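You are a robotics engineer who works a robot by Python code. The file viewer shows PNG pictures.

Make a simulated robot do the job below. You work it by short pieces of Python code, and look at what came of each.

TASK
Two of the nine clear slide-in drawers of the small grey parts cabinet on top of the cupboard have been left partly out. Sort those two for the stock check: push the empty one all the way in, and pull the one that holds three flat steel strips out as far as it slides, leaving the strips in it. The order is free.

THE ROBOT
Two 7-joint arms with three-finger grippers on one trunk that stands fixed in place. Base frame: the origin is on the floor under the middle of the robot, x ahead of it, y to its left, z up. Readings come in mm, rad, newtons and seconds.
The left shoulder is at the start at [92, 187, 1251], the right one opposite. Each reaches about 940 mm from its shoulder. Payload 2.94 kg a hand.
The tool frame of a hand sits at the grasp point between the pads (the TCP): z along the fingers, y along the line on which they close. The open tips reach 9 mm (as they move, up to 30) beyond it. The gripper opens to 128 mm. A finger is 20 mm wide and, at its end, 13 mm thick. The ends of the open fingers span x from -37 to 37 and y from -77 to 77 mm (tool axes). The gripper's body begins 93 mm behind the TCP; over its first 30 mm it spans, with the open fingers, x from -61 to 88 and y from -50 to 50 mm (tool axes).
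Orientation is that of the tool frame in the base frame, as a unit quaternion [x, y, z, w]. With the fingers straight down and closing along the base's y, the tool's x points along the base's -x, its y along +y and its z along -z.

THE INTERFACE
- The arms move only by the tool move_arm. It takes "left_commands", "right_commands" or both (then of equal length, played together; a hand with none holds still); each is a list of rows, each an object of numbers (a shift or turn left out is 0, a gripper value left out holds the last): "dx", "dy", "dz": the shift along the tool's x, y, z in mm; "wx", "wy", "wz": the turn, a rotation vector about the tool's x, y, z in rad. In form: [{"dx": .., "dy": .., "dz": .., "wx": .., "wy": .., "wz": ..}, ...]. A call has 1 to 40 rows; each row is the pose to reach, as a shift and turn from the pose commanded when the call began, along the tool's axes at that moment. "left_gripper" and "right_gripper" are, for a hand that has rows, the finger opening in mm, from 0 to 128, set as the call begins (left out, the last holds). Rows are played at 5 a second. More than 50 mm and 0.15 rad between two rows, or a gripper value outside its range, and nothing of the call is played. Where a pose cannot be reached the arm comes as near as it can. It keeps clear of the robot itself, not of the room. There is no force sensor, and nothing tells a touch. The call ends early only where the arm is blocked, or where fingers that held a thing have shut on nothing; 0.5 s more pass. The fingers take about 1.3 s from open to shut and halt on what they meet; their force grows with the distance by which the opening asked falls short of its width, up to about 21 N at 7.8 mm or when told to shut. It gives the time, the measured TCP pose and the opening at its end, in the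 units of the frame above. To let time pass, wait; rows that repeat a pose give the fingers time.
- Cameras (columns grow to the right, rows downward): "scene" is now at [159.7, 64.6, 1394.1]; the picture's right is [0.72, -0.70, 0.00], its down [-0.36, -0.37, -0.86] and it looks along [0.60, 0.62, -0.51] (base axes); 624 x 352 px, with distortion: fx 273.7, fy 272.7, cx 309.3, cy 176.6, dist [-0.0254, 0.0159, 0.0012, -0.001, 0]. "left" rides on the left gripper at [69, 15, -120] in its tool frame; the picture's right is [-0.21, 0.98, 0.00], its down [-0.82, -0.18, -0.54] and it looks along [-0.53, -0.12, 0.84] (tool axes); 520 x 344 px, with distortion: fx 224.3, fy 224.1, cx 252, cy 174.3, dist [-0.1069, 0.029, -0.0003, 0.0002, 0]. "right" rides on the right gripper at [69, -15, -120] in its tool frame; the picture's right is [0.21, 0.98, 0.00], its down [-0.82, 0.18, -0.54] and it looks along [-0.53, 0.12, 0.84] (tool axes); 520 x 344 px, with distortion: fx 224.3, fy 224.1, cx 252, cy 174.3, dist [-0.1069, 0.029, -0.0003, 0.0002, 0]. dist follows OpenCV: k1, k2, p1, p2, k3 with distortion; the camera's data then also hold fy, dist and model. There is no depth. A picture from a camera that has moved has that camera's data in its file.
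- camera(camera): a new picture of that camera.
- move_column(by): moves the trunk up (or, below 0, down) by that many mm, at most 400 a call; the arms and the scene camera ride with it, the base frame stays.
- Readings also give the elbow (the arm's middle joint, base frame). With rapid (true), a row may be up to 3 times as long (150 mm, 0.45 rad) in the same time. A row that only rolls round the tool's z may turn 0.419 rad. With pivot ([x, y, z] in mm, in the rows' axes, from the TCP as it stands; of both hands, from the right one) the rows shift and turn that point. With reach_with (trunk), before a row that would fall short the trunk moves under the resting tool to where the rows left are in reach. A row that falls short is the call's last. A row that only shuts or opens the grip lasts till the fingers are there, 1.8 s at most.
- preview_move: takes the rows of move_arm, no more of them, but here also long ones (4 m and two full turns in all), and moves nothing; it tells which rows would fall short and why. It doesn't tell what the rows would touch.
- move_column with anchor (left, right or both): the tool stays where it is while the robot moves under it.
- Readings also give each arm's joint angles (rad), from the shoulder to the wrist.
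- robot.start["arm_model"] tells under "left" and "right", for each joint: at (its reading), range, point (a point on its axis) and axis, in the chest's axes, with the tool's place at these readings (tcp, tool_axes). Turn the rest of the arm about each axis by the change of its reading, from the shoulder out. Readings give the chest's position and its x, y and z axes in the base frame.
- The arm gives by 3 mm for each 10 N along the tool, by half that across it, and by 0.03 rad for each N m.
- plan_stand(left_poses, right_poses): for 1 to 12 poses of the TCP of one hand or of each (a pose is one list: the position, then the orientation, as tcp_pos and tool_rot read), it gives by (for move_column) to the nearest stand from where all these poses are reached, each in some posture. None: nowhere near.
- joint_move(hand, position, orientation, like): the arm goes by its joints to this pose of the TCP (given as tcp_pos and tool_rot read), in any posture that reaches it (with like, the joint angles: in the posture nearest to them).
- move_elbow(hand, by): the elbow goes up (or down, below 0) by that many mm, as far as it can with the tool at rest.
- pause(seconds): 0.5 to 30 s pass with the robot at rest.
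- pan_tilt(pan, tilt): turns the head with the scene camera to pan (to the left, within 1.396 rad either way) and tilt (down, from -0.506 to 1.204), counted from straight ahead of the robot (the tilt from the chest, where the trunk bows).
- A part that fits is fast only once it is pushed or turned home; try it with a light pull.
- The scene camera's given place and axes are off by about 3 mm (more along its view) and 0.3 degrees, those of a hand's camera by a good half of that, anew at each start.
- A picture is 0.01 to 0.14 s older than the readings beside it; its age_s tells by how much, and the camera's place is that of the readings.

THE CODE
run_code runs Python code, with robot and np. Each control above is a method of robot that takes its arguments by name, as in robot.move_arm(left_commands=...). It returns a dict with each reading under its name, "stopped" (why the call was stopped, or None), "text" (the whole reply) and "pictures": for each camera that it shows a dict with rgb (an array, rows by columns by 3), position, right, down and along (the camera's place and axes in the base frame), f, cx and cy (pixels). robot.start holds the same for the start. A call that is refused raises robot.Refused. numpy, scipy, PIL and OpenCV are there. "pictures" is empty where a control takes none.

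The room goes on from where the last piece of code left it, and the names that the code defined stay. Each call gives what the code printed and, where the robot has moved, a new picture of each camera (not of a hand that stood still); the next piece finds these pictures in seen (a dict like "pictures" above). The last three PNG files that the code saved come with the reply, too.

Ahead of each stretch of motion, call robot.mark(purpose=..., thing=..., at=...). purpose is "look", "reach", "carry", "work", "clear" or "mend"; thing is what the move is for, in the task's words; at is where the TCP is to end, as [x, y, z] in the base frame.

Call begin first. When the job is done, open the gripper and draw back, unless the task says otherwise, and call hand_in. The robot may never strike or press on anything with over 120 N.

Request:
begin()

```text
The code runs in /workdir/runs/start0.
time: 0.0
left_tcp_pos: [393.0, 493.8, 1384.8]
left_tool_rot: [0.001, 1.0, 0.001, 0.0]
left_grip_width: 128.1
left_joint angles: [2.599, 0.504, 1.321, 1.435, 0.979, 2.011, 1.501]
left_elbow: [384.7, 196.2, 1462.9]
right_tcp_pos: [480.3, 95.6, 1317.8]
right_tool_rot: [0.0, 1.0, 0.0, 0.0]
right_grip_width: 127.9
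right_joint angles: [2.381, 0.635, -0.991, 1.435, -1.187, 2.011, -1.655]
right_elbow: [423.1, -198.7, 1401.9]
trunk travel left (down, up): [-437.0, 110.0]
chest position: [47.9, 0.8, 1230.2]
chest axes: [[0.9015, 0.0, -0.4329], [0.0, 1.0, 0.0], [0.4329, 0.0, 0.9015]]
head pan, tilt: [0.799, 0.539]
at 0 s; pictures: scene, right, left
```

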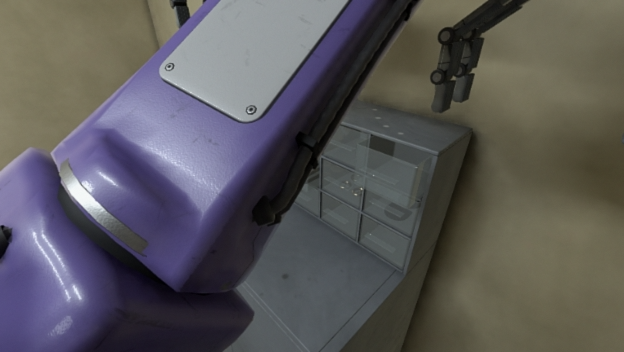

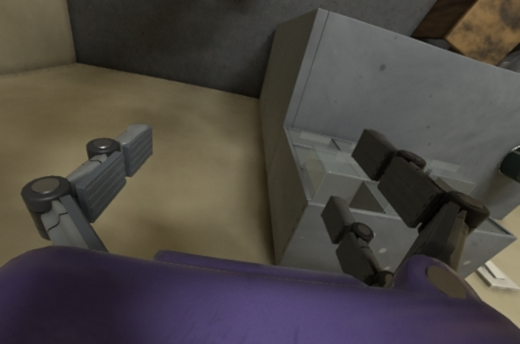

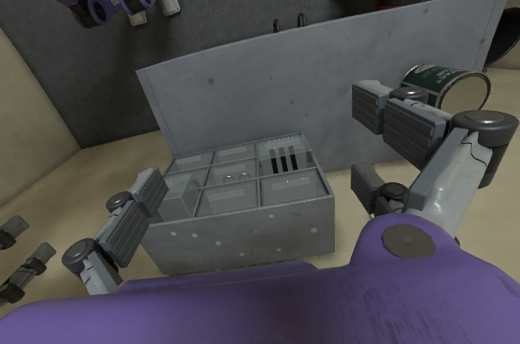

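```python
from PIL import Image
import cv2
from scipy.spatial.transform import Rotation as R
S=robot.start
print(S.keys())
for k,p in S['pictures'].items():
    print(k,{a:b for a,b in p.items() if a!='rgb'})
print(S['arm_model'])
def up(p,name,s=3,box=None):
    im=Image.fromarray(np.asarray(p['rgb']).astype(np.uint8))
    if box: im=im.crop(box)
    im=im.resize((im.width*s,im.height*s),Image.BICUBIC); im.save(name)
up(S['pictures']['scene'],'a.png',5,(260,80,500,300))
up(S['pictures']['left'],'b.png',6,(120,100,360,290))
up(S['pictures']['right'],'c.png',5,(250,90,520,300))
```

```text
dict_keys(['stopped', 'text', 'time', 'left_tcp_pos', 'left_tool_rot', 'left_grip_width', 'left_joint angles', 'left_elbow', 'right_tcp_pos', 'right_tool_rot', 'right_grip_width', 'right_joint angles', 'right_elbow', 'trunk travel left (down, up)', 'chest position', 'chest axes', 'head pan, tilt', 'pictures', 'arm_model'])
scene {'position': array([ 159.7,   64.6, 1394.1]), 'right': array([ 0.7169, -0.6971,  0.    ]), 'down': array([-0.358 , -0.3681, -0.8581]), 'along': array([ 0.5982,  0.6152, -0.5135]), 'f': 273.7, 'cx': 309.3, 'cy': 176.6, 'fy': 272.7, 'dist': array([-0.0254,  0.0159,  0.0012, -0.001 ,  0.    ]), 'model': 'radial', 'age_s': 0.046}
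right {'position': array([ 408.6,   80.1, 1438.1]), 'right': array([-2.150e-01,  9.766e-01,  4.000e-04]), 'down': array([0.8215, 0.1806, 0.5408]), 'along': array([ 0.5282,  0.1166, -0.8411]), 'f': 224.3, 'cx': 252.0, 'cy': 174.3, 'fy': 224.1, 'dist': array([-0.1069,  0.029 , -0.0003,  0.0002,  0.    ]), 'model': 'radial', 'age_s': 0.039}
left {'position': array([ 323.7,  508.4, 1504.2]), 'right': array([2.139e-01, 9.768e-01, 5.000e-04]), 'down': array([ 0.8214, -0.1801,  0.5413]), 'along': array([ 0.5288, -0.1153, -0.8408]), 'f': 224.3, 'cx': 252.0, 'cy': 174.3, 'fy': 224.1, 'dist': array([-0.1069,  0.029 , -0.0003,  0.0002,  0.    ]), 'model': 'radial', 'age_s': 0.051}
{'left': {'at': [2.5988, 0.50457, 1.32121, 1.43414, 0.98, 2.00992, 1.50063], 'range': [[-1.15192, 2.96706], [-0.40143, 2.56563], [-2.56563, 2.56563], [0.03491, 2.51327], [-2.86234, 2.86234], [-2.00713, 2.00713], [-3.00197, 3.00197]], 'point': [[20.0, 125.6, 0.0], [31.2, 186.8, 38.2], [86.4, 180.9, 132.3], [205.5, 196.0, 359.2], [196.5, 287.4, 423.1], [141.4, 493.7, 504.5], [165.2, 493.7, 454.9]], 'axis': [[0.0, -0.9553, -0.2955], [-0.8563, -0.1526, 0.4935], [-0.5058, 0.0536, -0.861], [-0.8038, -0.3916, 0.4478], [0.2414, -0.9027, -0.3562], [-0.8993, -0.0701, -0.4317], [-0.4327, -0.0005, 0.9015]], 'slides': [False, False, False, False, False, False, False], 'tcp': [244.3, 493.8, 289.9], 'tool_axes': [[-0.9015, -0.0001, -0.4327], [-0.0002, 1.0, 0.0004], [0.4327, 0.0005, -0.9015]]}, 'right': {'at': [2.38011, 0.63565, -0.9917, 1.43518, -1.18613, 2.00992, -1.65475], 'range': [[-1.15192, 2.96706], [-0.40143, 2.56563], [-2.56563, 2.56563], [0.03491, 2.51327], [-2.86234, 2.86234], [-2.00713, 2.00713], [-3.00197, 3.00197]], 'point': [[20.0, -125.6, 0.0], [34.9, -187.6, 35.5], [106.0, -199.9, 117.4], [265.6, -199.7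, 318.5], [274.2, -110.1, 385.2], [247.7, 95.9, 480.3], [271.5, 95.9, 430.8]], 'axis': [[0.0, -0.9553, 0.2955], [0.7238, -0.2039, -0.6592], [0.6515, -0.1127, 0.7502], [-0.7302, -0.3616, 0.5798], [-0.1159, 0.9018, 0.4164], [-0.8982, 0.0838, -0.4316], [0.4332, 0.0004, -0.9013]], 'slides': [False, False, False, False, False, False, False], 'tcp': [350.8, 96.0, 265.8], 'tool_axes': [[-0.9013, 0.0, -0.4332], [-0.0002, 1.0, 0.0003], [0.4332, 0.0004, -0.9013]]}}
at 0 s; pictures: a.png, b.png, c.png
```

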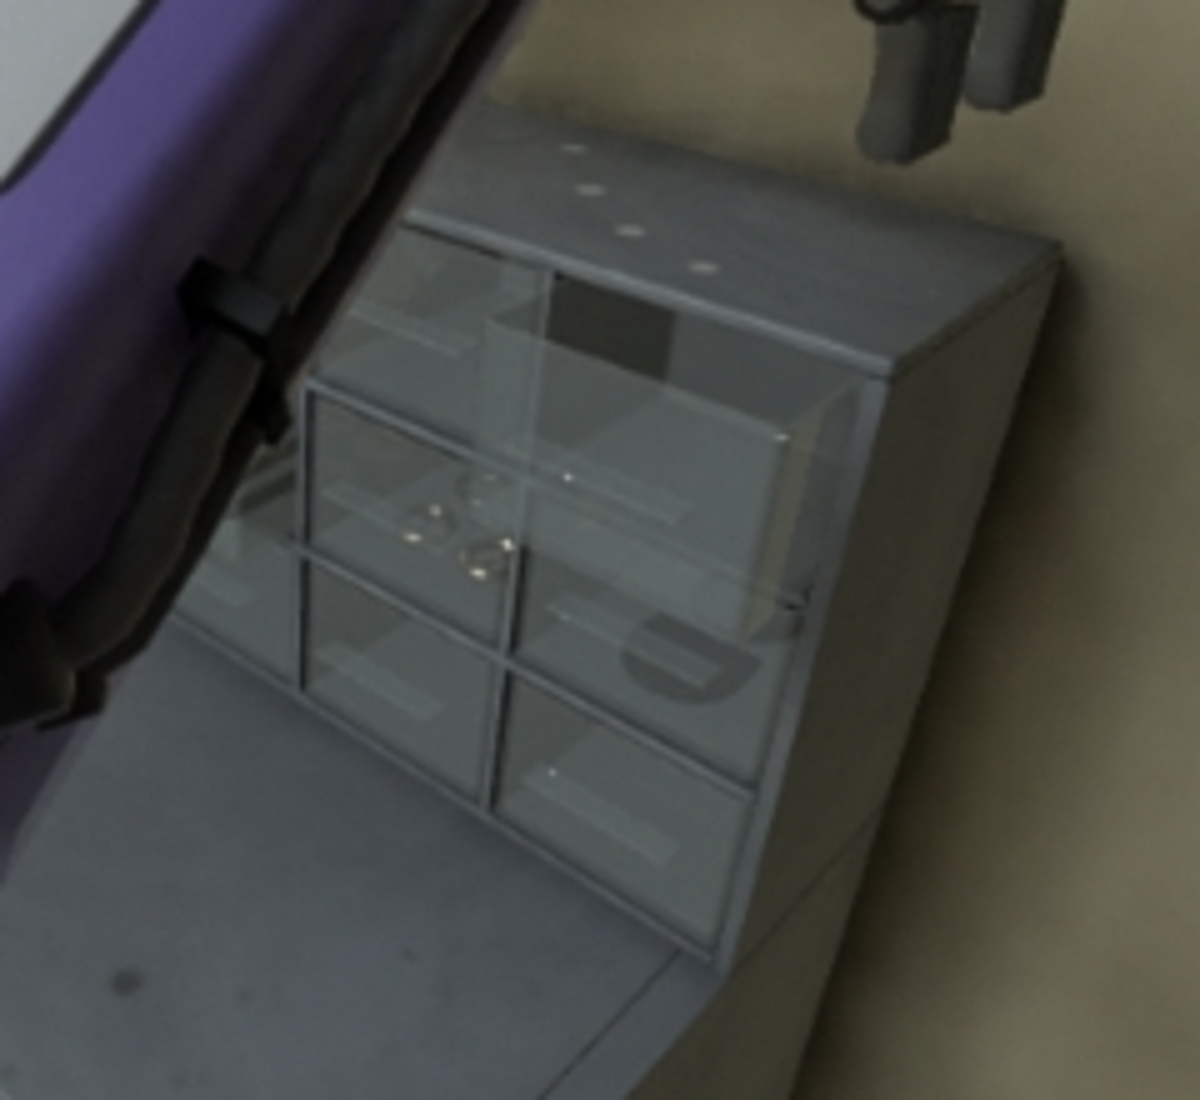

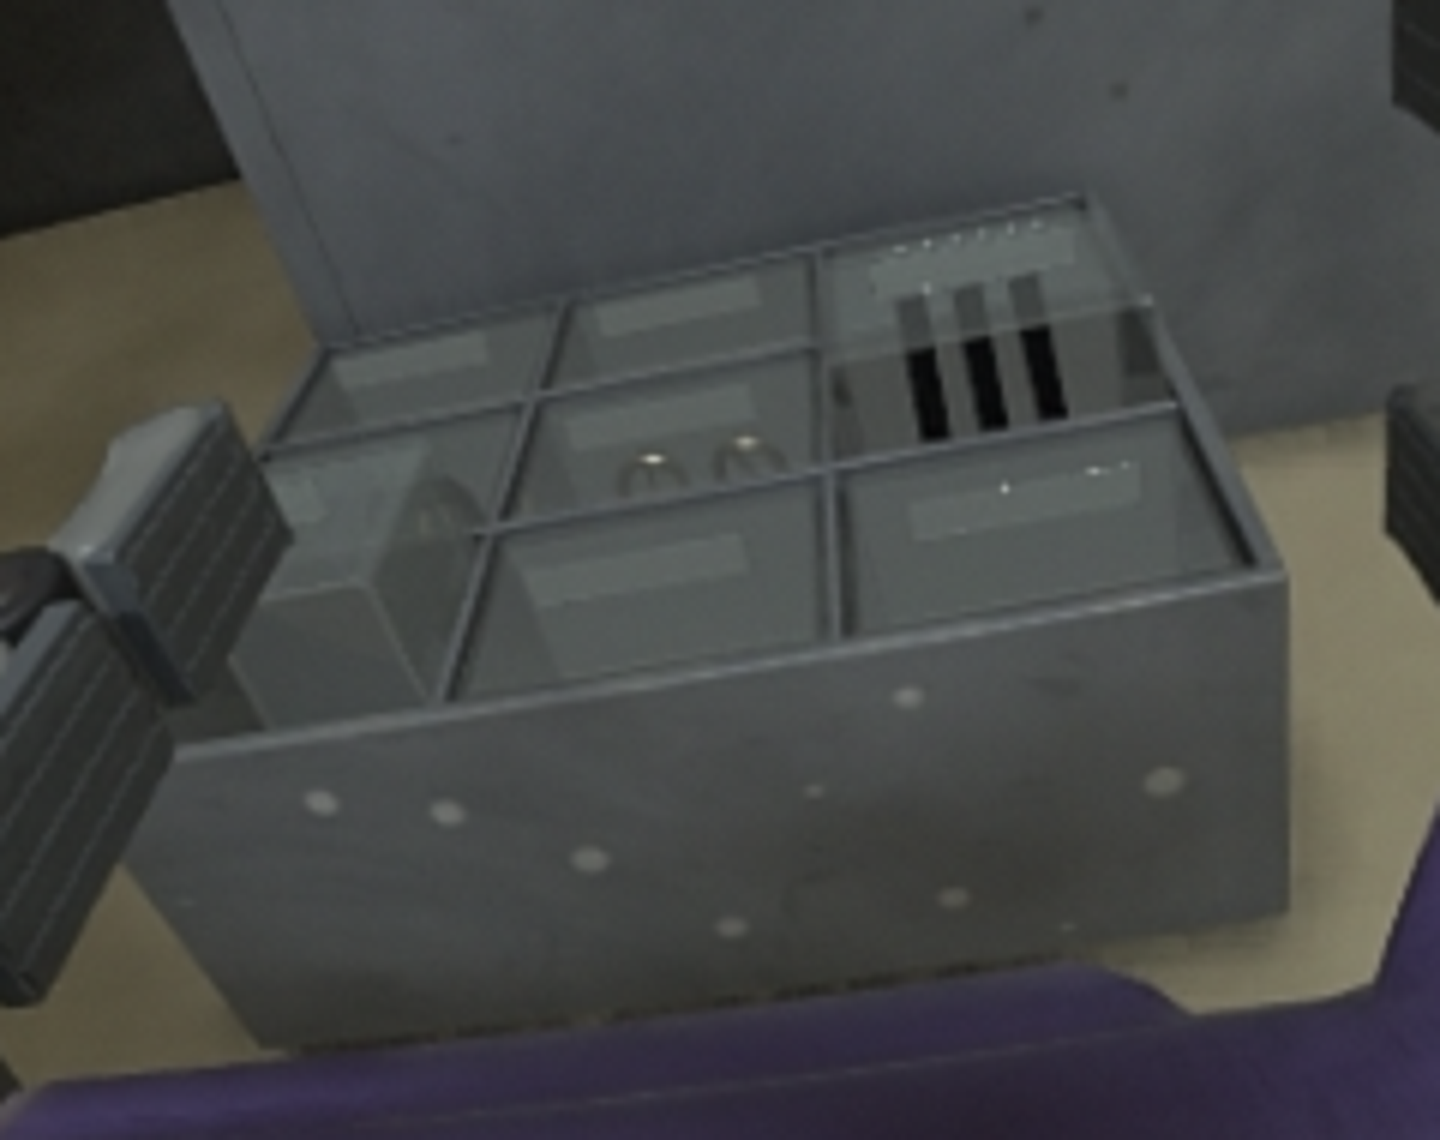

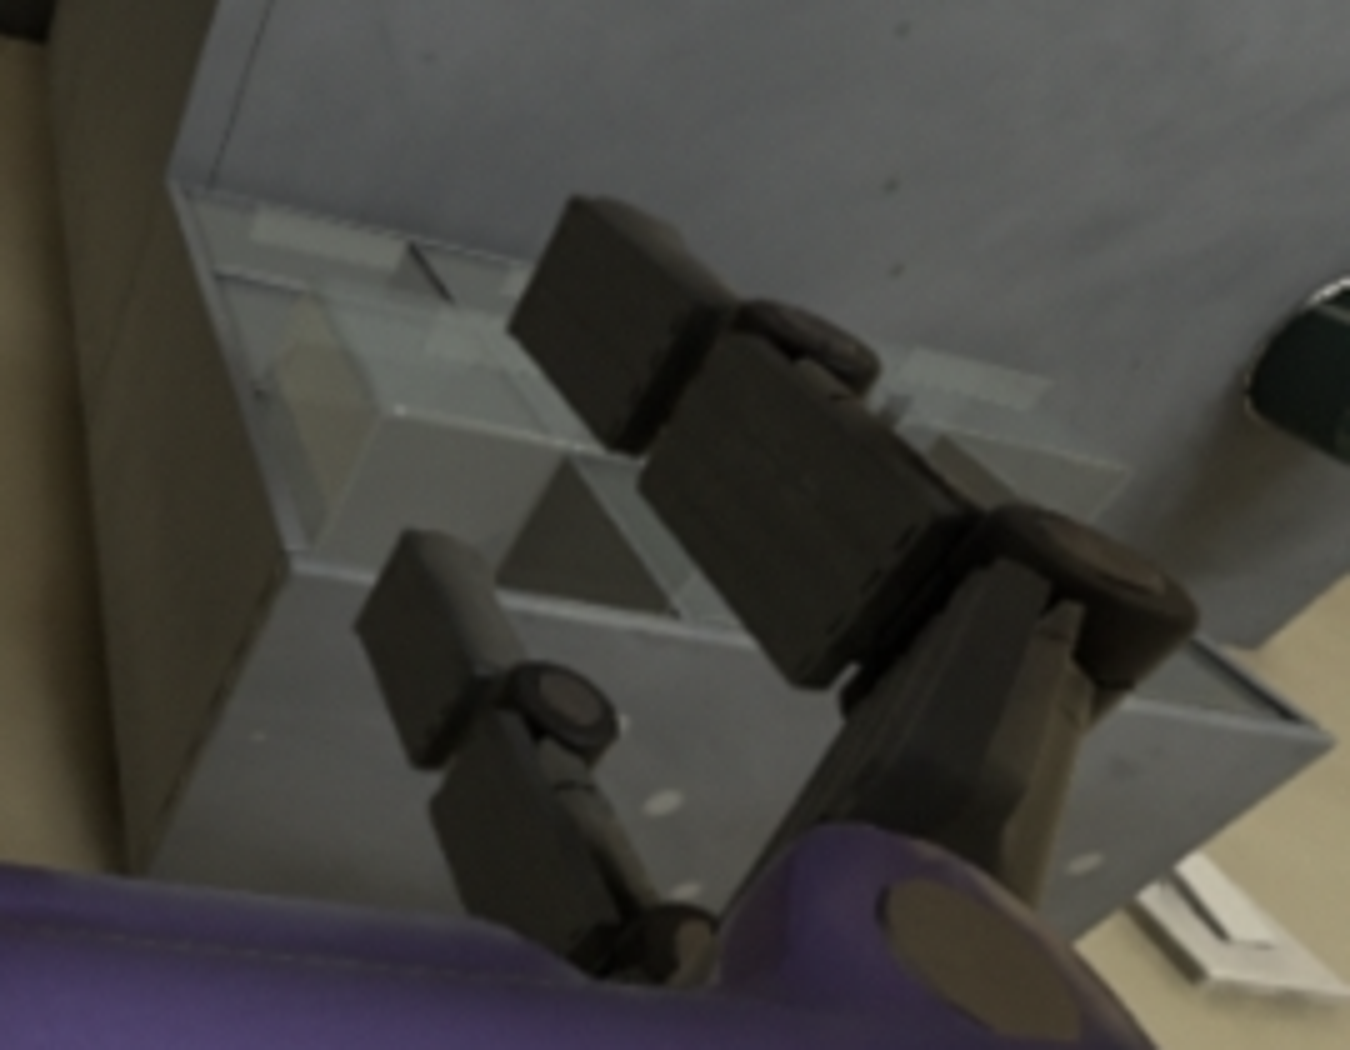

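```python
np.set_printoptions(precision=1,suppress=True)
def K(p): return np.array([[p['f'],0,p['cx']],[0,p['fy'],p['cy']],[0,0,1.]])
def ray(p,uv):
    n=cv2.undistortPointsIter(np.array([[uv]],float),K(p),np.array(p['dist'],float),None,None,(3,100,1e-9))[0,0]
    d=n[0]*p['right']+n[1]*p['down']+p['along']; return np.array(p['position'],float),d/np.linalg.norm(d)
def proj(p,X):
    X=np.atleast_2d(np.array(X,float))-p['position']
    C=np.stack([X@p['right'],X@p['down'],X@p['along']],1)
    return cv2.projectPoints(C,np.zeros(3),np.zeros(3),K(p),np.array(p['dist'],float))[0][:,0]
def tri(*obs):
    A=np.zeros((3,3));b=np.zeros(3);rs=[ray(p,uv) for p,uv in obs]
    for o,d in rs:
        M=np.eye(3)-np.outer(d,d);A+=M;b+=M@o
    X=np.linalg.solve(A,b)
    return X,[round(float(np.linalg.norm(np.cross(X-o,d))),1) for o,d in rs]
def onz(p,uv,z):
    o,d=ray(p,uv);return o+d*(z-o[2])/d[2]
P0=S['pictures']
def cr(p,x0,y0,s): return lambda u,v:(p,(x0+u/s-.5,y0+v/s-.5))
a=cr(P0['scene'],260,80,5);b=cr(P0['left'],120,100,6);c=cr(P0['right'],250,90,5)
print('TFR',tri(a(893,367),c(288,567)))
print('BFR',tri(a(722,978),c(170,182),b(320,347)))
print('TBR',tri(a(1060,243),b(262,1047)))
print('TFL',tri(b(1286,577),c(1335,743)))
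print('d1',tri(a(705,267),b(321,802)))
print('d2',tri(a(630,231),b(447,812),c(662,801)))
print('d2b',tri(a(630,231),b(447,812)))
print('d3',tri(a(590,190),b(590,859)))
print('d4',tri(a(573,149),b(732,926)))
print('d6',tri(c(1084,862),b(1163,780)))
print('drawer TFR',tri(a(783,432),c(385,408)))
print('drawer TFL',tri(a(490,318),b(368,580)))
print('strip drawer TFL',tri(c(1130,468),b(1150,298)))
```

```text
TFR (array([ 588.8,  201.9, 1199.2]), [3.2, 3.2])
BFR (array([586.3, 203. , 905.3]), [3.6, 3.1, 1.5])
TBR (array([ 739. ,  204.5, 1204.3]), [0.7, 0.7])
TFL (array([ 589.3,  596.9, 1199.6]), [0.1, 0.1])
d1 (array([ 612.4,  287.3, 1204.9]), [0.4, 0.4])
d2 (array([ 627.2,  330. , 1212.4]), [8.5, 6.9, 14.6])
d2b (array([ 624.4,  327. , 1205.3]), [0.5, 0.5])
d3 (array([ 655.5,  366.1, 1205.3]), [0.6, 0.6])
d4 (array([ 699. ,  404.2, 1205.6]), [0.7, 0.7])
d6 (array([ 664.8,  556. , 1200.7]), [0.2, 0.2])
drawer TFR (array([ 538.7,  212.9, 1189.7]), [3.0, 3.0])
drawer TFL (array([ 539.2,  330.6, 1192. ]), [0.8, 0.8])
strip drawer TFL (array([ 548.5,  583.7, 1092. ]), [0.4, 0.4])
at 0 s; pictures: none, as the robot has not moved
```

```python
def avg(cam,n=6):
    ps=[robot.camera(camera=cam)['pictures'][cam] for _ in range(n)]
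    p=dict(ps[-1]);p['rgb']=np.mean([q['rgb'].astype(float) for q in ps],0);return p
def enh(p,name,s,box,lo=None,hi=None,pts=None,lines=None):
    im=np.asarray(p['rgb']).astype(np.float32)[box[1]:box[3],box[0]:box[2]]
    if lo is None: lo=np.percentile(im,1)
    if hi is None: hi=np.percentile(im,99.5)
    im=cv2.resize(im,None,fx=s,fy=s,interpolation=cv2.INTER_CUBIC)
    im=np.ascontiguousarray(np.clip((im-lo)/(hi-lo)*255,0,255).astype(np.uint8))
    f=lambda X:[tuple(int(round(t)) for t in (uv+.5-box[:2])*s) for uv in proj(p,X)]
    if pts is not None:
        for q in f(pts): cv2.circle(im,q,3,(255,0,0),-1)
    if lines is not None:
        for A,B in lines:
            q=f(np.linspace(A,B,12))
            for i in range(11): cv2.line(im,q[i],q[i+1],(255,255,0),1)
    Image.fromarray(im).save(name)
A0={k:avg(k) for k in ['scene','left','right']}
enh(A0['scene'],'a.png',8,(290,115,450,285),40,130)
enh(A0['left'],'b.png',12,(230,120,345,225),40,130)
enh(A0['right'],'c.png',7,(280,115,490,225),40,140)
```

```text
at 0 s; pictures: a.png, b.png, c.png
```

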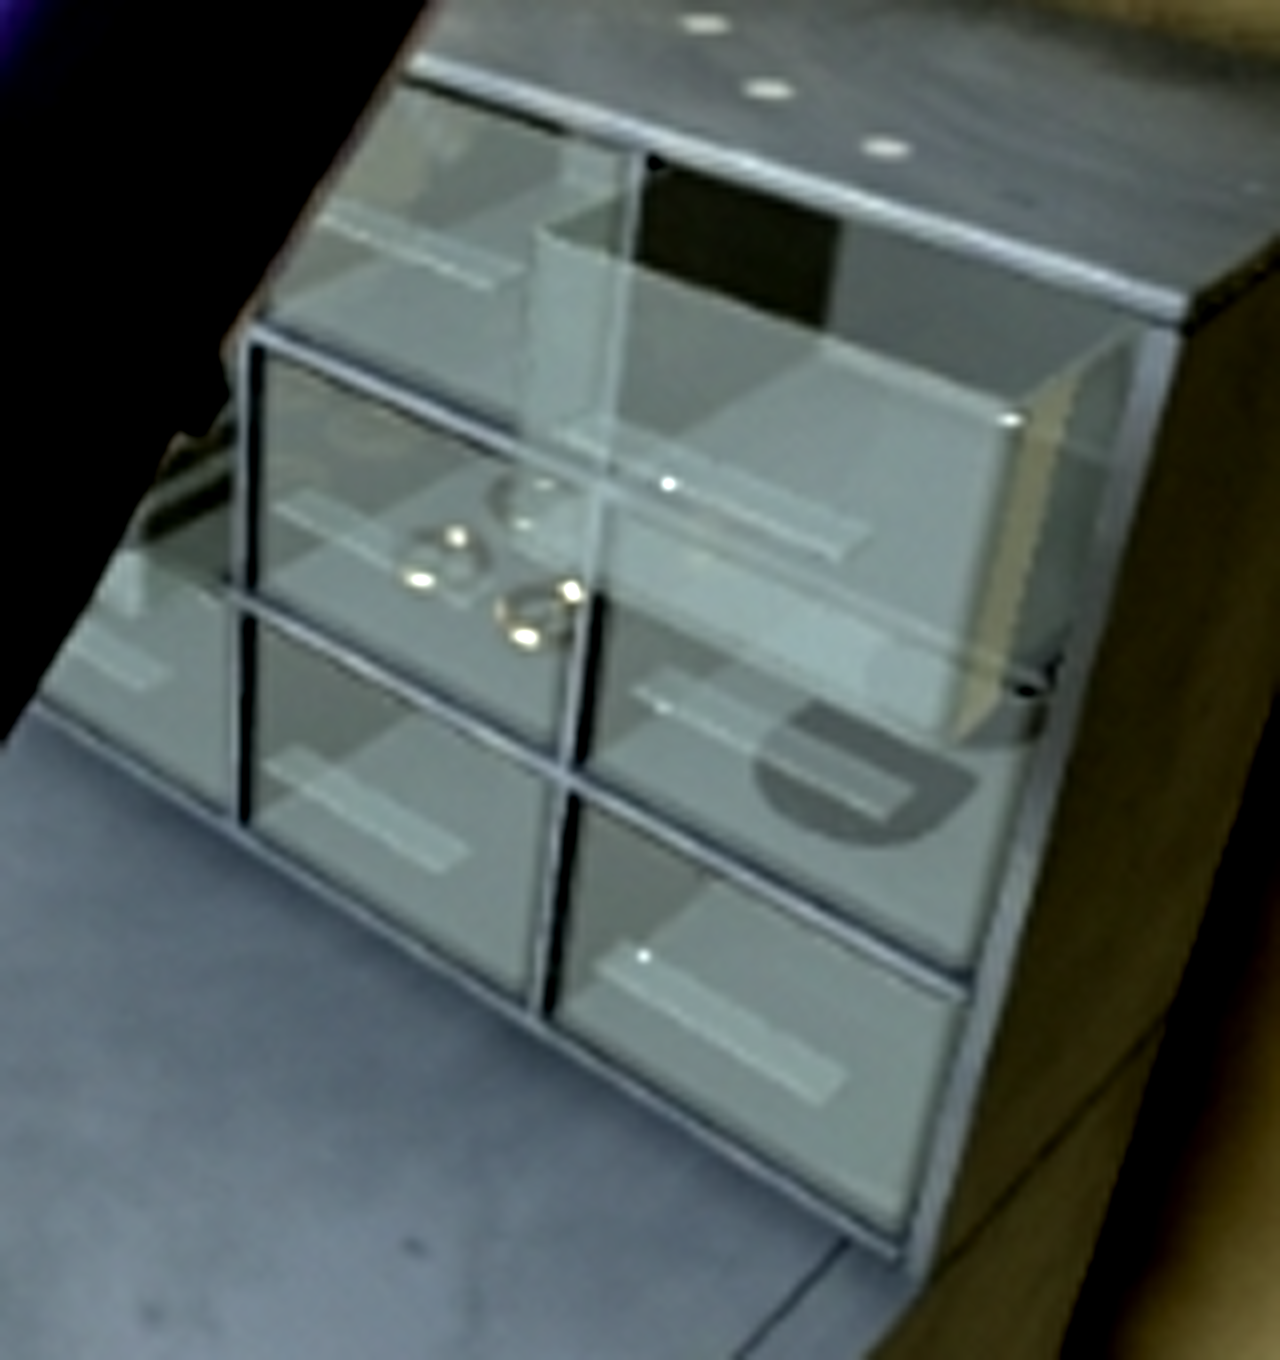

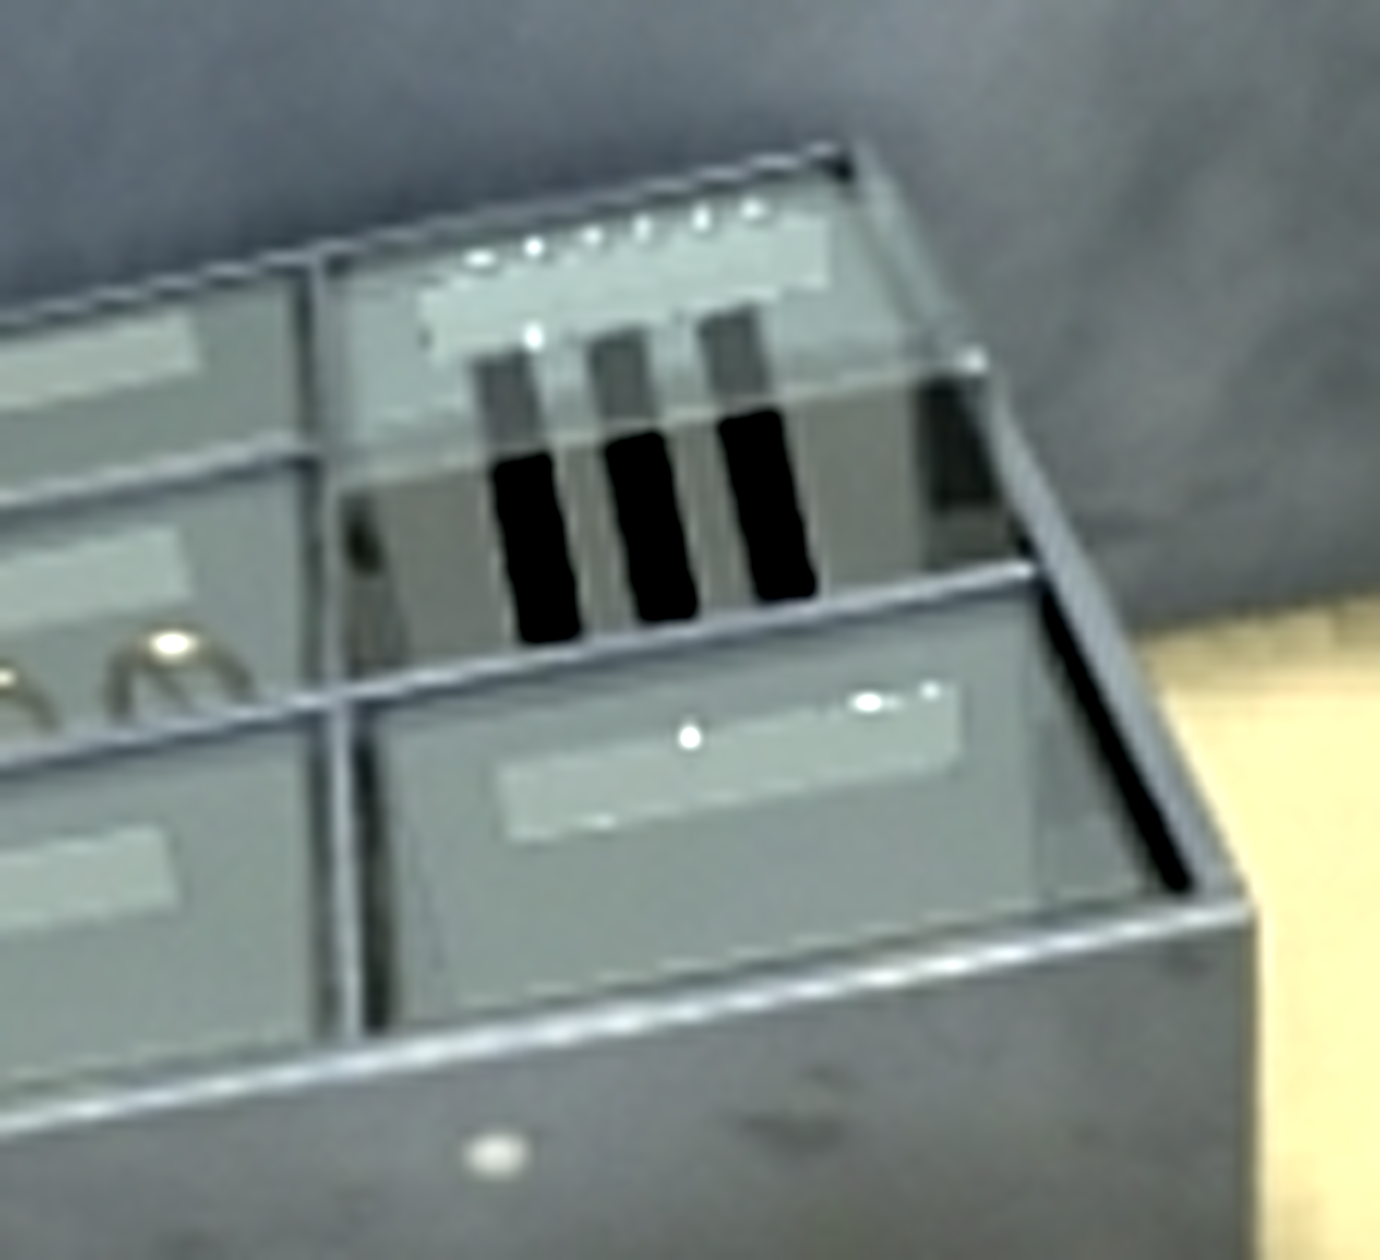

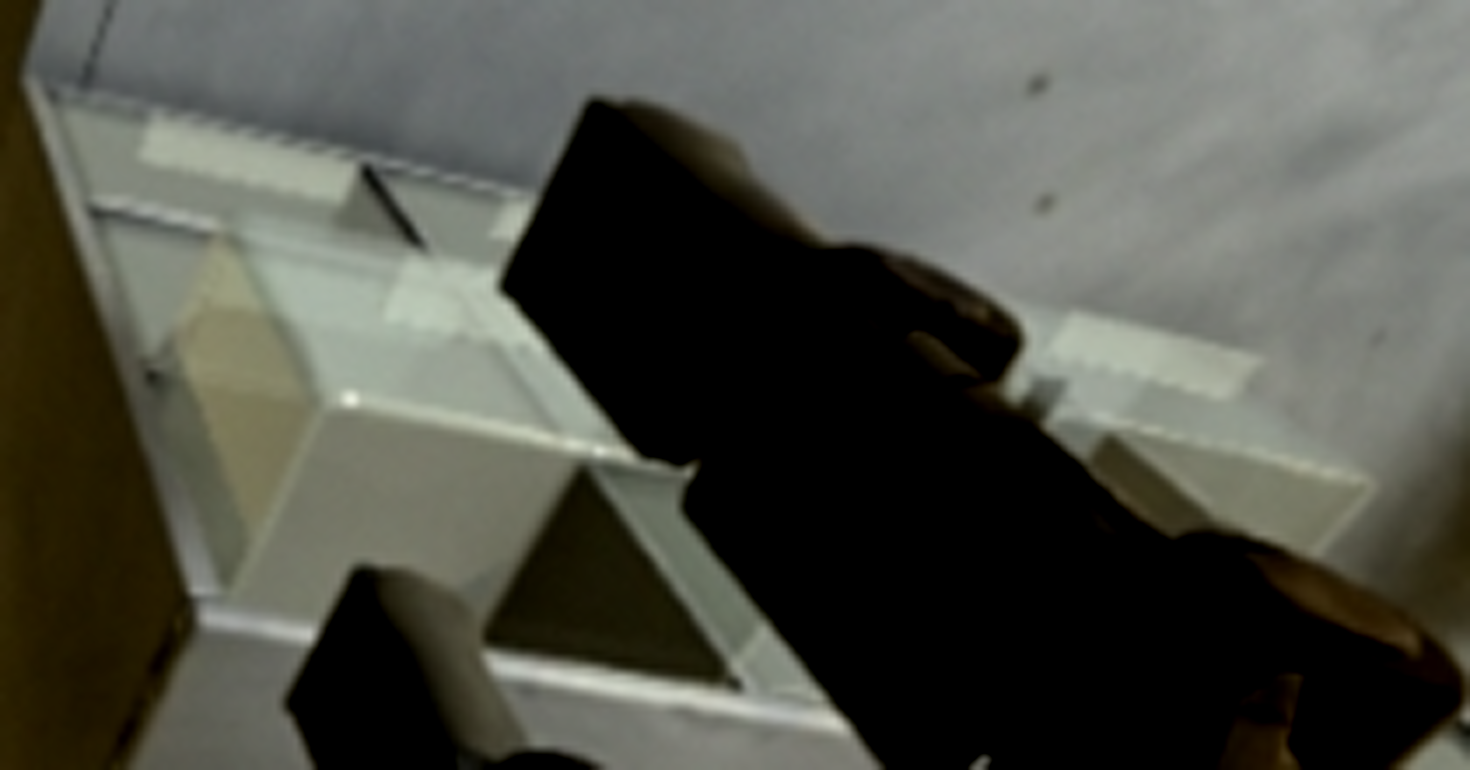

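```python
a2=cr(A0['scene'],290,115,8);b2=cr(A0['left'],230,120,12);c2=cr(A0['right'],280,115,7)
def onx(ob,x):
    o,d=ray(*ob);return o+d*(x-o[0])/d[0]
print('strip tab outer L',tri(b2(830,212),c2(1265,358)))
print('strip tab inner L',tri(b2(826,285),c2(1237,400)))
print('strip tab outer R',tri(b2(415,290),c2(1075,310)))
print('strip tab inner R',tri(b2(435,365),c2(1050,352)))
print('top mid tab outer R',tri(b(520,572),a2(490,291)))
print('top mid tab inner R',tri(b(533,604),a2(522,267)))
print('bot mid tab outer R',tri(b(596,308),a2(442,875)))
print('bot mid tab inner R',tri(b(604,336),a2(470,850)))
print('bot mid tab outer L',tri(b(757,279),a2(265,768)))
print('bot mid tab inner L',tri(b(760,305),a2(297,743)))
print('cross top R',tri(b(492,527),a2(603,490)))
print('cross bot R',tri(b(533,396),a2(565,772)))
print('cross top L',tri(b2(338,695),a2(245,328)))
print('cross bot L',tri(b2(322,442),a2(235,595)))
print('div top R',tri(b(441,708),a2(640,147)))
print('div bot R',tri(b(563,298),a2(535,1022)))
print('div bot L',tri(b2(315,255),a2(232,826)))
for n,ob in dict(tlI_L=b2(962,752),tlI_R=b2(512,842),TFL=b2(1250,908),shelfL=b2(1040,568),crossTL=b2(338,695)).items(): print(n,onx(ob,589))
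for n,ob in dict(L=b2(985,360),R=b2(335,488),tabL=b2(826,285),tabR=b2(435,365)).items(): print(n,onx(ob,548.5))
print('empty: tab outer R',tri(a2(840,562),c2(408,258)),'inner R',tri(a2(872,528),c2(385,315)))
print('empty: BFR',tri(a2(955,745),c2(225,225)),'TFR',tri(a2(1018,410),c2(328,398)))
enh(A0['left'],'b.png',3,(0,0,520,344),0,180)
enh(A0['right'],'c.png',3,(0,0,520,344),0,180)
```

```text
strip tab outer L (array([ 533.1,  565.9, 1054.9]), [1.2, 1.2])
strip tab inner L (array([ 546.5,  563.3, 1058. ]), [0.6, 0.6])
strip tab outer R (array([ 531.9,  489.8, 1056.8]), [0.9, 0.9])
strip tab inner R (array([ 546.5,  490.5, 1057.7]), [1.5, 1.5])
top mid tab outer R (array([ 568.1,  363.4, 1157.1]), [1.4, 1.4])
top mid tab inner R (array([ 580.8,  363.8, 1159.2]), [0.9, 0.9])
bot mid tab outer R (array([569.7, 363.8, 964. ]), [1.2, 1.2])
bot mid tab inner R (array([583. , 363.9, 965.9]), [1.4, 1.4])
bot mid tab outer L (array([571.7, 437.5, 962.1]), [1.7, 1.7])
bot mid tab inner L (array([583.7, 436. , 966. ]), [0.7, 0.7])
cross top R (array([ 586.1,  336. , 1102. ]), [0.2, 0.2])
cross bot R (array([ 584.8,  336.6, 1008.9]), [0.0, 0.0])
cross top L (array([ 584.7,  464. , 1104.4]), [0.7, 0.7])
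cross bot L (array([ 582.9,  463.3, 1010.9]), [1.3, 1.3])
div top R (array([ 586.9,  337.5, 1197.4]), [0.4, 0.4])
div bot R (array([584.6, 335.7, 913.3]), [0.7, 0.7])
div bot L (array([583.4, 463. , 916.2]), [1.2, 1.2])
tlI_L [ 589.   565.2 1148.8]
tlI_R [ 589.   491.  1151.5]
TFL [ 589.   596.9 1198.7]
shelfL [ 589.   589.8 1099.4]
crossTL [ 589.   463.1 1099. ]
L [ 548.5  584.1 1094.5]
R [ 548.5  470.9 1096.3]
tabL [ 548.5  563.7 1055.2]
tabR [ 548.5  490.7 1057.1]
empty: tab outer R (array([ 523.3,  235.3, 1151.7]), [2.5, 2.5]) inner R (array([ 535.9,  235.3, 1154.2]), [3.0, 3.0])
empty: BFR (array([ 542.4,  211.5, 1108.1]), [1.9, 1.9]) TFR (array([ 538.8,  212.2, 1190.4]), [2.8, 2.8])
at 0 s; pictures: b.png, c.png
```

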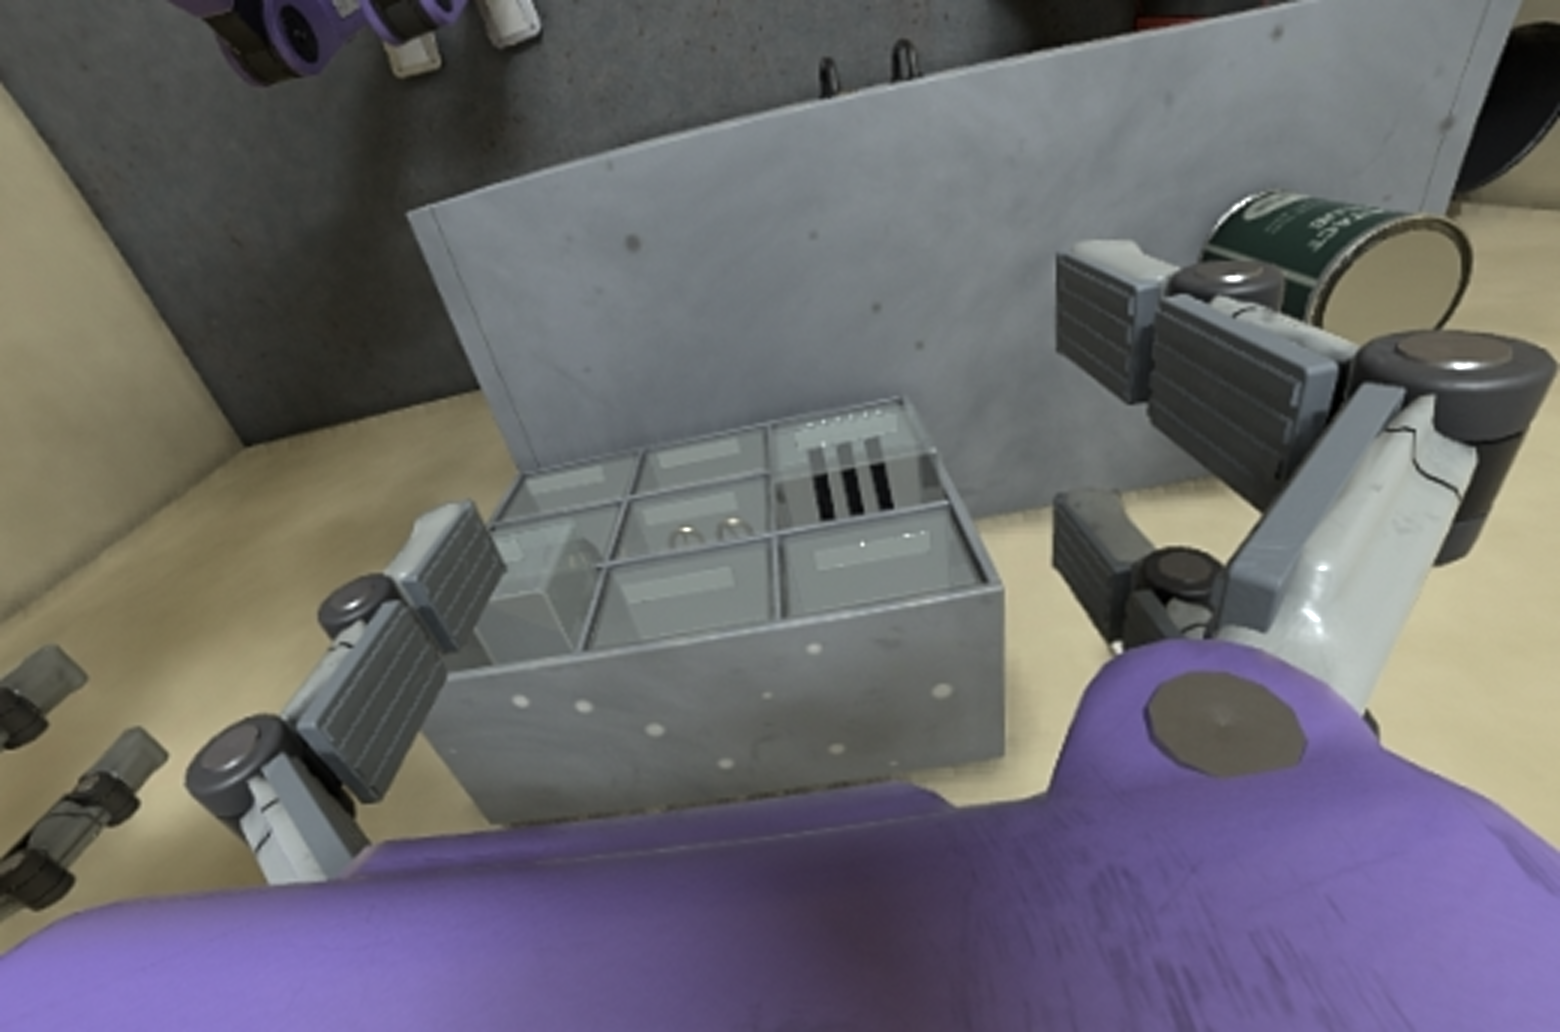

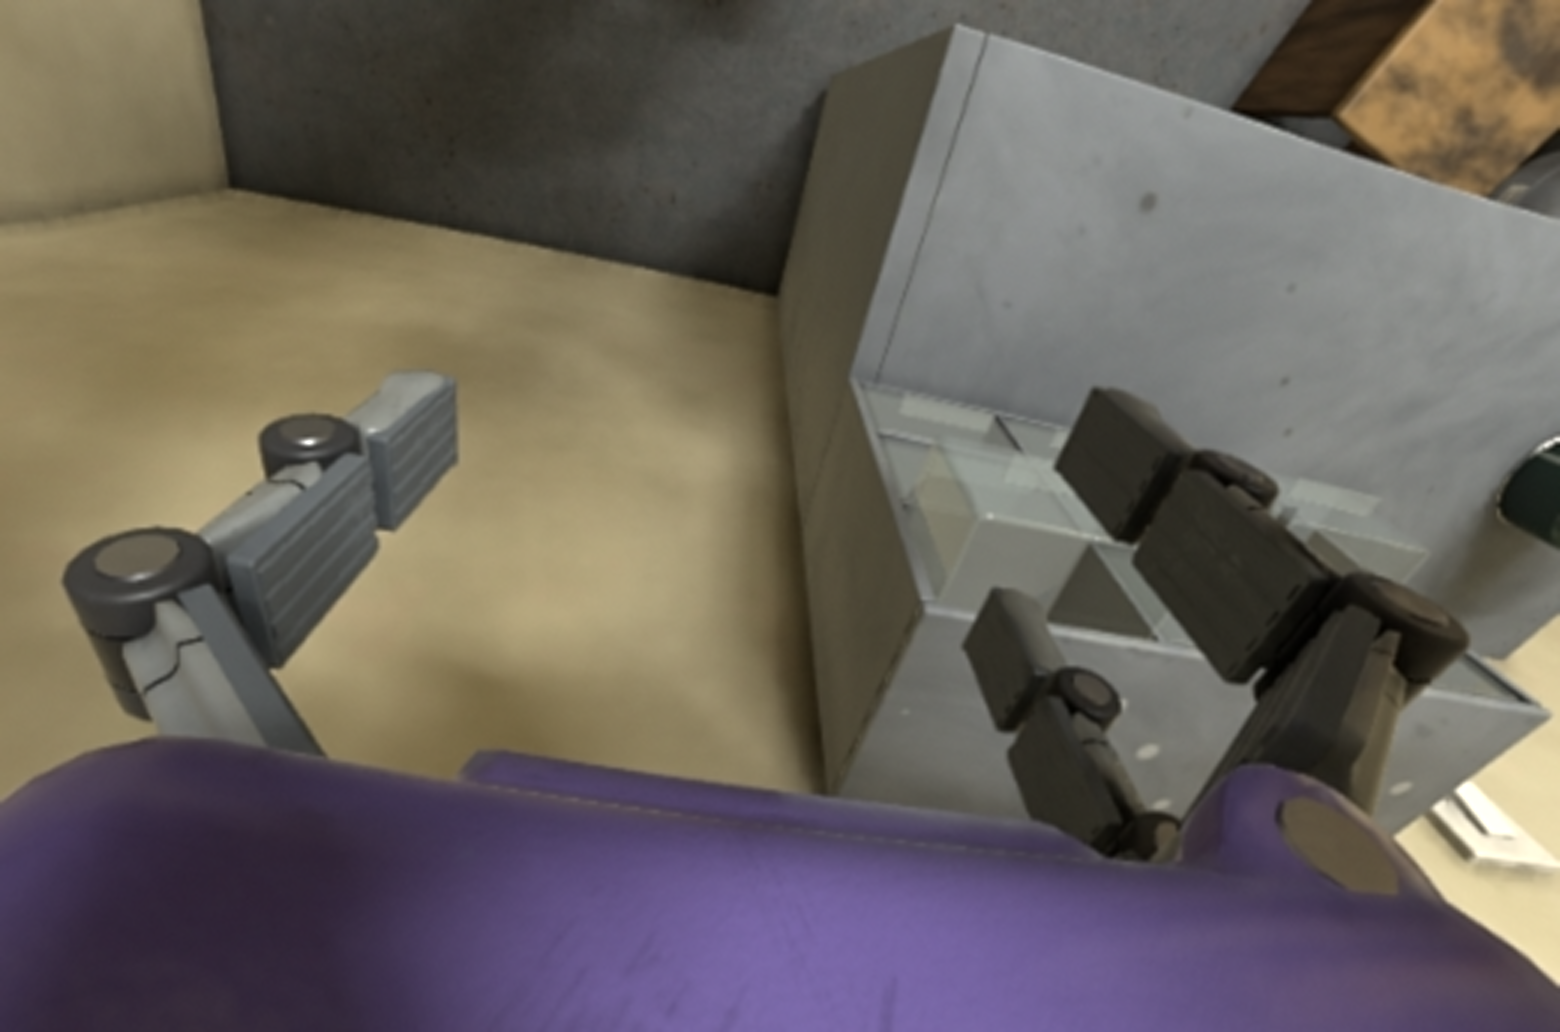

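```python
from scipy.optimize import least_squares
from scipy.spatial.transform import Slerp
AM=S['arm_model']
def fk(h,q,st=S):
    m=AM[h];Rm=np.eye(3);t=np.zeros(3);pts=[]
    for i in range(7):
        p=np.array(m['point'][i]);ax=np.array(m['axis'][i]);ax=ax/np.linalg.norm(ax)
        pts.append(Rm@p+t)
        Ri=R.from_rotvec(ax*(q[i]-m['at'][i])).as_matrix()
        t=t+Rm@(p-Ri@p);Rm=Rm@Ri
    C=np.array(st['chest axes']).T;c0=np.array(st['chest position'])
    return C@(Rm@np.array(m['tcp'])+t)+c0, C@Rm@np.array(m['tool_axes']).T, np.array([C@p+c0 for p in pts])
print(fk('left',S['left_joint angles']))
def ik(h,pos,Rt,q0,w=0.5,st=S):
    rg=np.array(AM[h]['range']);q0=np.clip(q0,rg[:,0]+1e-3,rg[:,1]-1e-3)
    def f(q):
        p,Rr,_=fk(h,q,st);return np.r_[p-pos,300*R.from_matrix(Rt.T@Rr).as_rotvec(),w*(q-q0)]
    r=least_squares(f,q0,bounds=(rg[:,0],rg[:,1]));return r.x,np.linalg.norm(r.fun[:6])
def frame(z,x):
    z=np.array(z,float);z/=np.linalg.norm(z);x=np.array(x,float);x-=z*(x@z);x/=np.linalg.norm(x)
    return np.stack([x,np.cross(z,x),z],1)
def rows_from(p0,R0,poses):
    out=[]
    for p,Rt in poses:
        d=R0.T@(np.array(p)-p0);w=R.from_matrix(R0.T@Rt).as_rotvec()
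        out.append(dict(zip(['dx','dy','dz','wx','wy','wz'],map(float,np.r_[d,w]))))
    return out
def line(p0,R0,p1,R1,n,ease=True):
    sl=Slerp([0,1],R.from_matrix([R0,R1]));o=[]
    for i in range(1,n+1):
        t=i/n
        s=(0.5*t+0.5*(3*t*t-2*t**3)) if ease else t
        o.append((np.array(p0)+(np.array(p1)-np.array(p0))*s,sl(min(s,1)).as_matrix()))
    return o
cur={h:(np.array(S[h+'_tcp_pos'],float),R.from_quat(S[h+'_tool_rot']).as_matrix()) for h in ['left','right']}
print('cupboard front',onz(A0['left'],(408/3,213/3),905),onz(A0['right'],(957/3,25/3),905),'can',onz(A0['left'],(1210/3,240/3),905))
for xs in (1,-1):
    Rt=frame([1,0,0],[0,xs,0])
    path=line(*cur['left'],[470,527,1057],Rt,10,False)+[(np.array([515,527,1057]),Rt),(np.array([400,527,1057]),Rt)]
    q=np.array(S['left_joint angles'])
    for p,Rr in path:
        q,e=ik('left',p,Rr,q);pts=fk('left',q)[2]
        print(np.round(q,2).tolist(),round(e,1),pts[3],pts[5])
    print(robot.preview_move(left_commands=rows_from(*cur['left'],path))['text'])
```

```text
(array([ 393.4,  494.1, 1385.8]), array([[-1., -0., -0.],
       [-0.,  1., -0.],
       [ 0., -0., -1.]]), array([[  65.9,  126.4, 1221.5],
       [  92.6,  187.6, 1251.1],
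       [ 183.1,  181.6, 1312.1],
       [ 388.6,  196.6, 1465.1],
       [ 408.1,  288. , 1526.6],
       [ 393.6,  494.3, 1623.8],
       [ 393.6,  494.2, 1568.8]]))
cupboard front [331.7 204.7 905. ] [329.4 199.9 905. ] can [497.7 877.6 905. ]
[2.57, 0.4, 1.34, 1.66, 1.1, 1.84, 1.32] 0.0 [ 397.7  162.3 1450.5] [ 370.4  469.9 1586.5]
[2.54, 0.33, 1.36, 1.86, 1.25, 1.69, 1.13] 0.0 [ 403.5  136.5 1436.1] [ 345.7  451.1 1543.5]
[2.52, 0.27, 1.41, 2.05, 1.44, 1.59, 0.9] 0.0 [ 408.4  120.3 1422.1] [ 320.2  437.9 1494.1]
[2.48, 0.26, 1.48, 2.22, 1.67, 1.55, 0.63] 0.0 [ 415.4  117.2 1407.5] [ 295.4  431.  1439.1]
[2.43, 0.28, 1.58, 2.35, 1.95, 1.59, 0.35] 0.0 [ 426.2  130.5 1389.7] [ 272.8  430.9 1379.5]
[2.36, 0.35, 1.73, 2.43, 2.23, 1.71, 0.08] 0.0 [ 438.7  160.2 1367. ] [ 253.7  437.8 1316.4]
[2.28, 0.45, 1.92, 2.44, 2.49, 1.88, -0.16] 0.0 [ 448.5  201.4 1338.3] [ 239.2  451.4 1251.2]
[2.25, 0.6, 2.14, 2.38, 2.63, 2.01, -0.46] 0.0 [ 443.4  256.1 1334. ] [ 230.3  471.3 1185.3]
[2.35, 0.91, 2.38, 2.25, 2.47, 2.01, -0.97] 0.0 [ 398.6  349.3 1370.9] [ 227.8  496.8 1120. ]
[2.31, 1.14, 2.57, 2.08, 2.28, 2.01, -1.29] 4.6 [ 357.6  418.1 1355.5] [ 231.4  528.1 1062.6]
[2.23, 0.95, 2.57, 2.02, 2.5, 2.01, -1.1] 5.7 [ 400.8  368.7 1334.4] [ 277.6  528.3 1063.8]
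[2.38, 1.37, 2.5, 2.13, 2.01, 2.01, -1.49] 0.0 [ 291.8  473.1 1363.7] [ 162.   526.9 1057. ]
left hand would fall short: row 9 (row 9: the arm would meet the robot's body; short by 6.0 mm and 0.035 rad; another posture of the arm reaches the last pose; with reach_with the robot looks for a place from which the rows are in reach)
[2.61, 0.54, 1.39, 1.52, 1.07, 2.01, 1.6] 0.0 [ 387.   208.7 1466.5] [ 370.5  523.6 1586.6]
[2.6, 0.58, 1.46, 1.61, 1.19, 2.01, 1.68] 0.0 [ 387.   223.8 1464.5] [ 345.8  549.2 1543.6]
[2.6, 0.62, 1.53, 1.71, 1.3, 1.99, 1.75] 0.0 [ 386.2  239.8 1462.3] [ 320.3  569.2 1494.3]
[2.59, 0.67, 1.62, 1.81, 1.42, 1.97, 1.8] 0.0 [ 384.   257.9 1460. ] [ 295.6  582.8 1439.3]
[2.59, 0.73, 1.73, 1.9, 1.55, 1.94, 1.83] 0.0 [ 380.1  279.3 1457.1] [ 272.9  589.7 1379.7]
[2.59, 0.8, 1.85, 1.98, 1.67, 1.92, 1.84] 0.0 [ 373.8  305.1 1452.7] [ 253.8  589.6 1316.6]
[2.59, 0.9, 1.99, 2.04, 1.81, 1.89, 1.83] 0.0 [ 364.3  336.3 1445. ] [ 239.3  582.7 1251.3]
[2.57, 1.01, 2.16, 2.07, 1.93, 1.87, 1.8] 0.0 [ 350.8  372.7 1431.6] [ 230.3  569.5 1185.4]
[2.53, 1.15, 2.35, 2.08, 2.05, 1.86, 1.76] 0.0 [ 332.6  413.  1409.8] [ 227.8  550.6 1120.1]
[2.61, 1.45, 2.57, 2.06, 2.04, 1.69, 1.62] 0.0 [ 259.6  481.3 1390.2] [ 232.   527.1 1057. ]
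[2.9, 1.64, 2.57, 1.98, 1.97, 1.36, 1.53] 0.0 [ 195.9  511.6 1384.2] [ 277.   527.1 1057. ]
[2.85, 1.59, 2.26, 2.11, 1.85, 1.71, 1.54] 0.0 [ 200.4  507.1 1391.6] [ 162.   527.1 1057. ]
every row is in reach
at 0 s; pictures: scene
```

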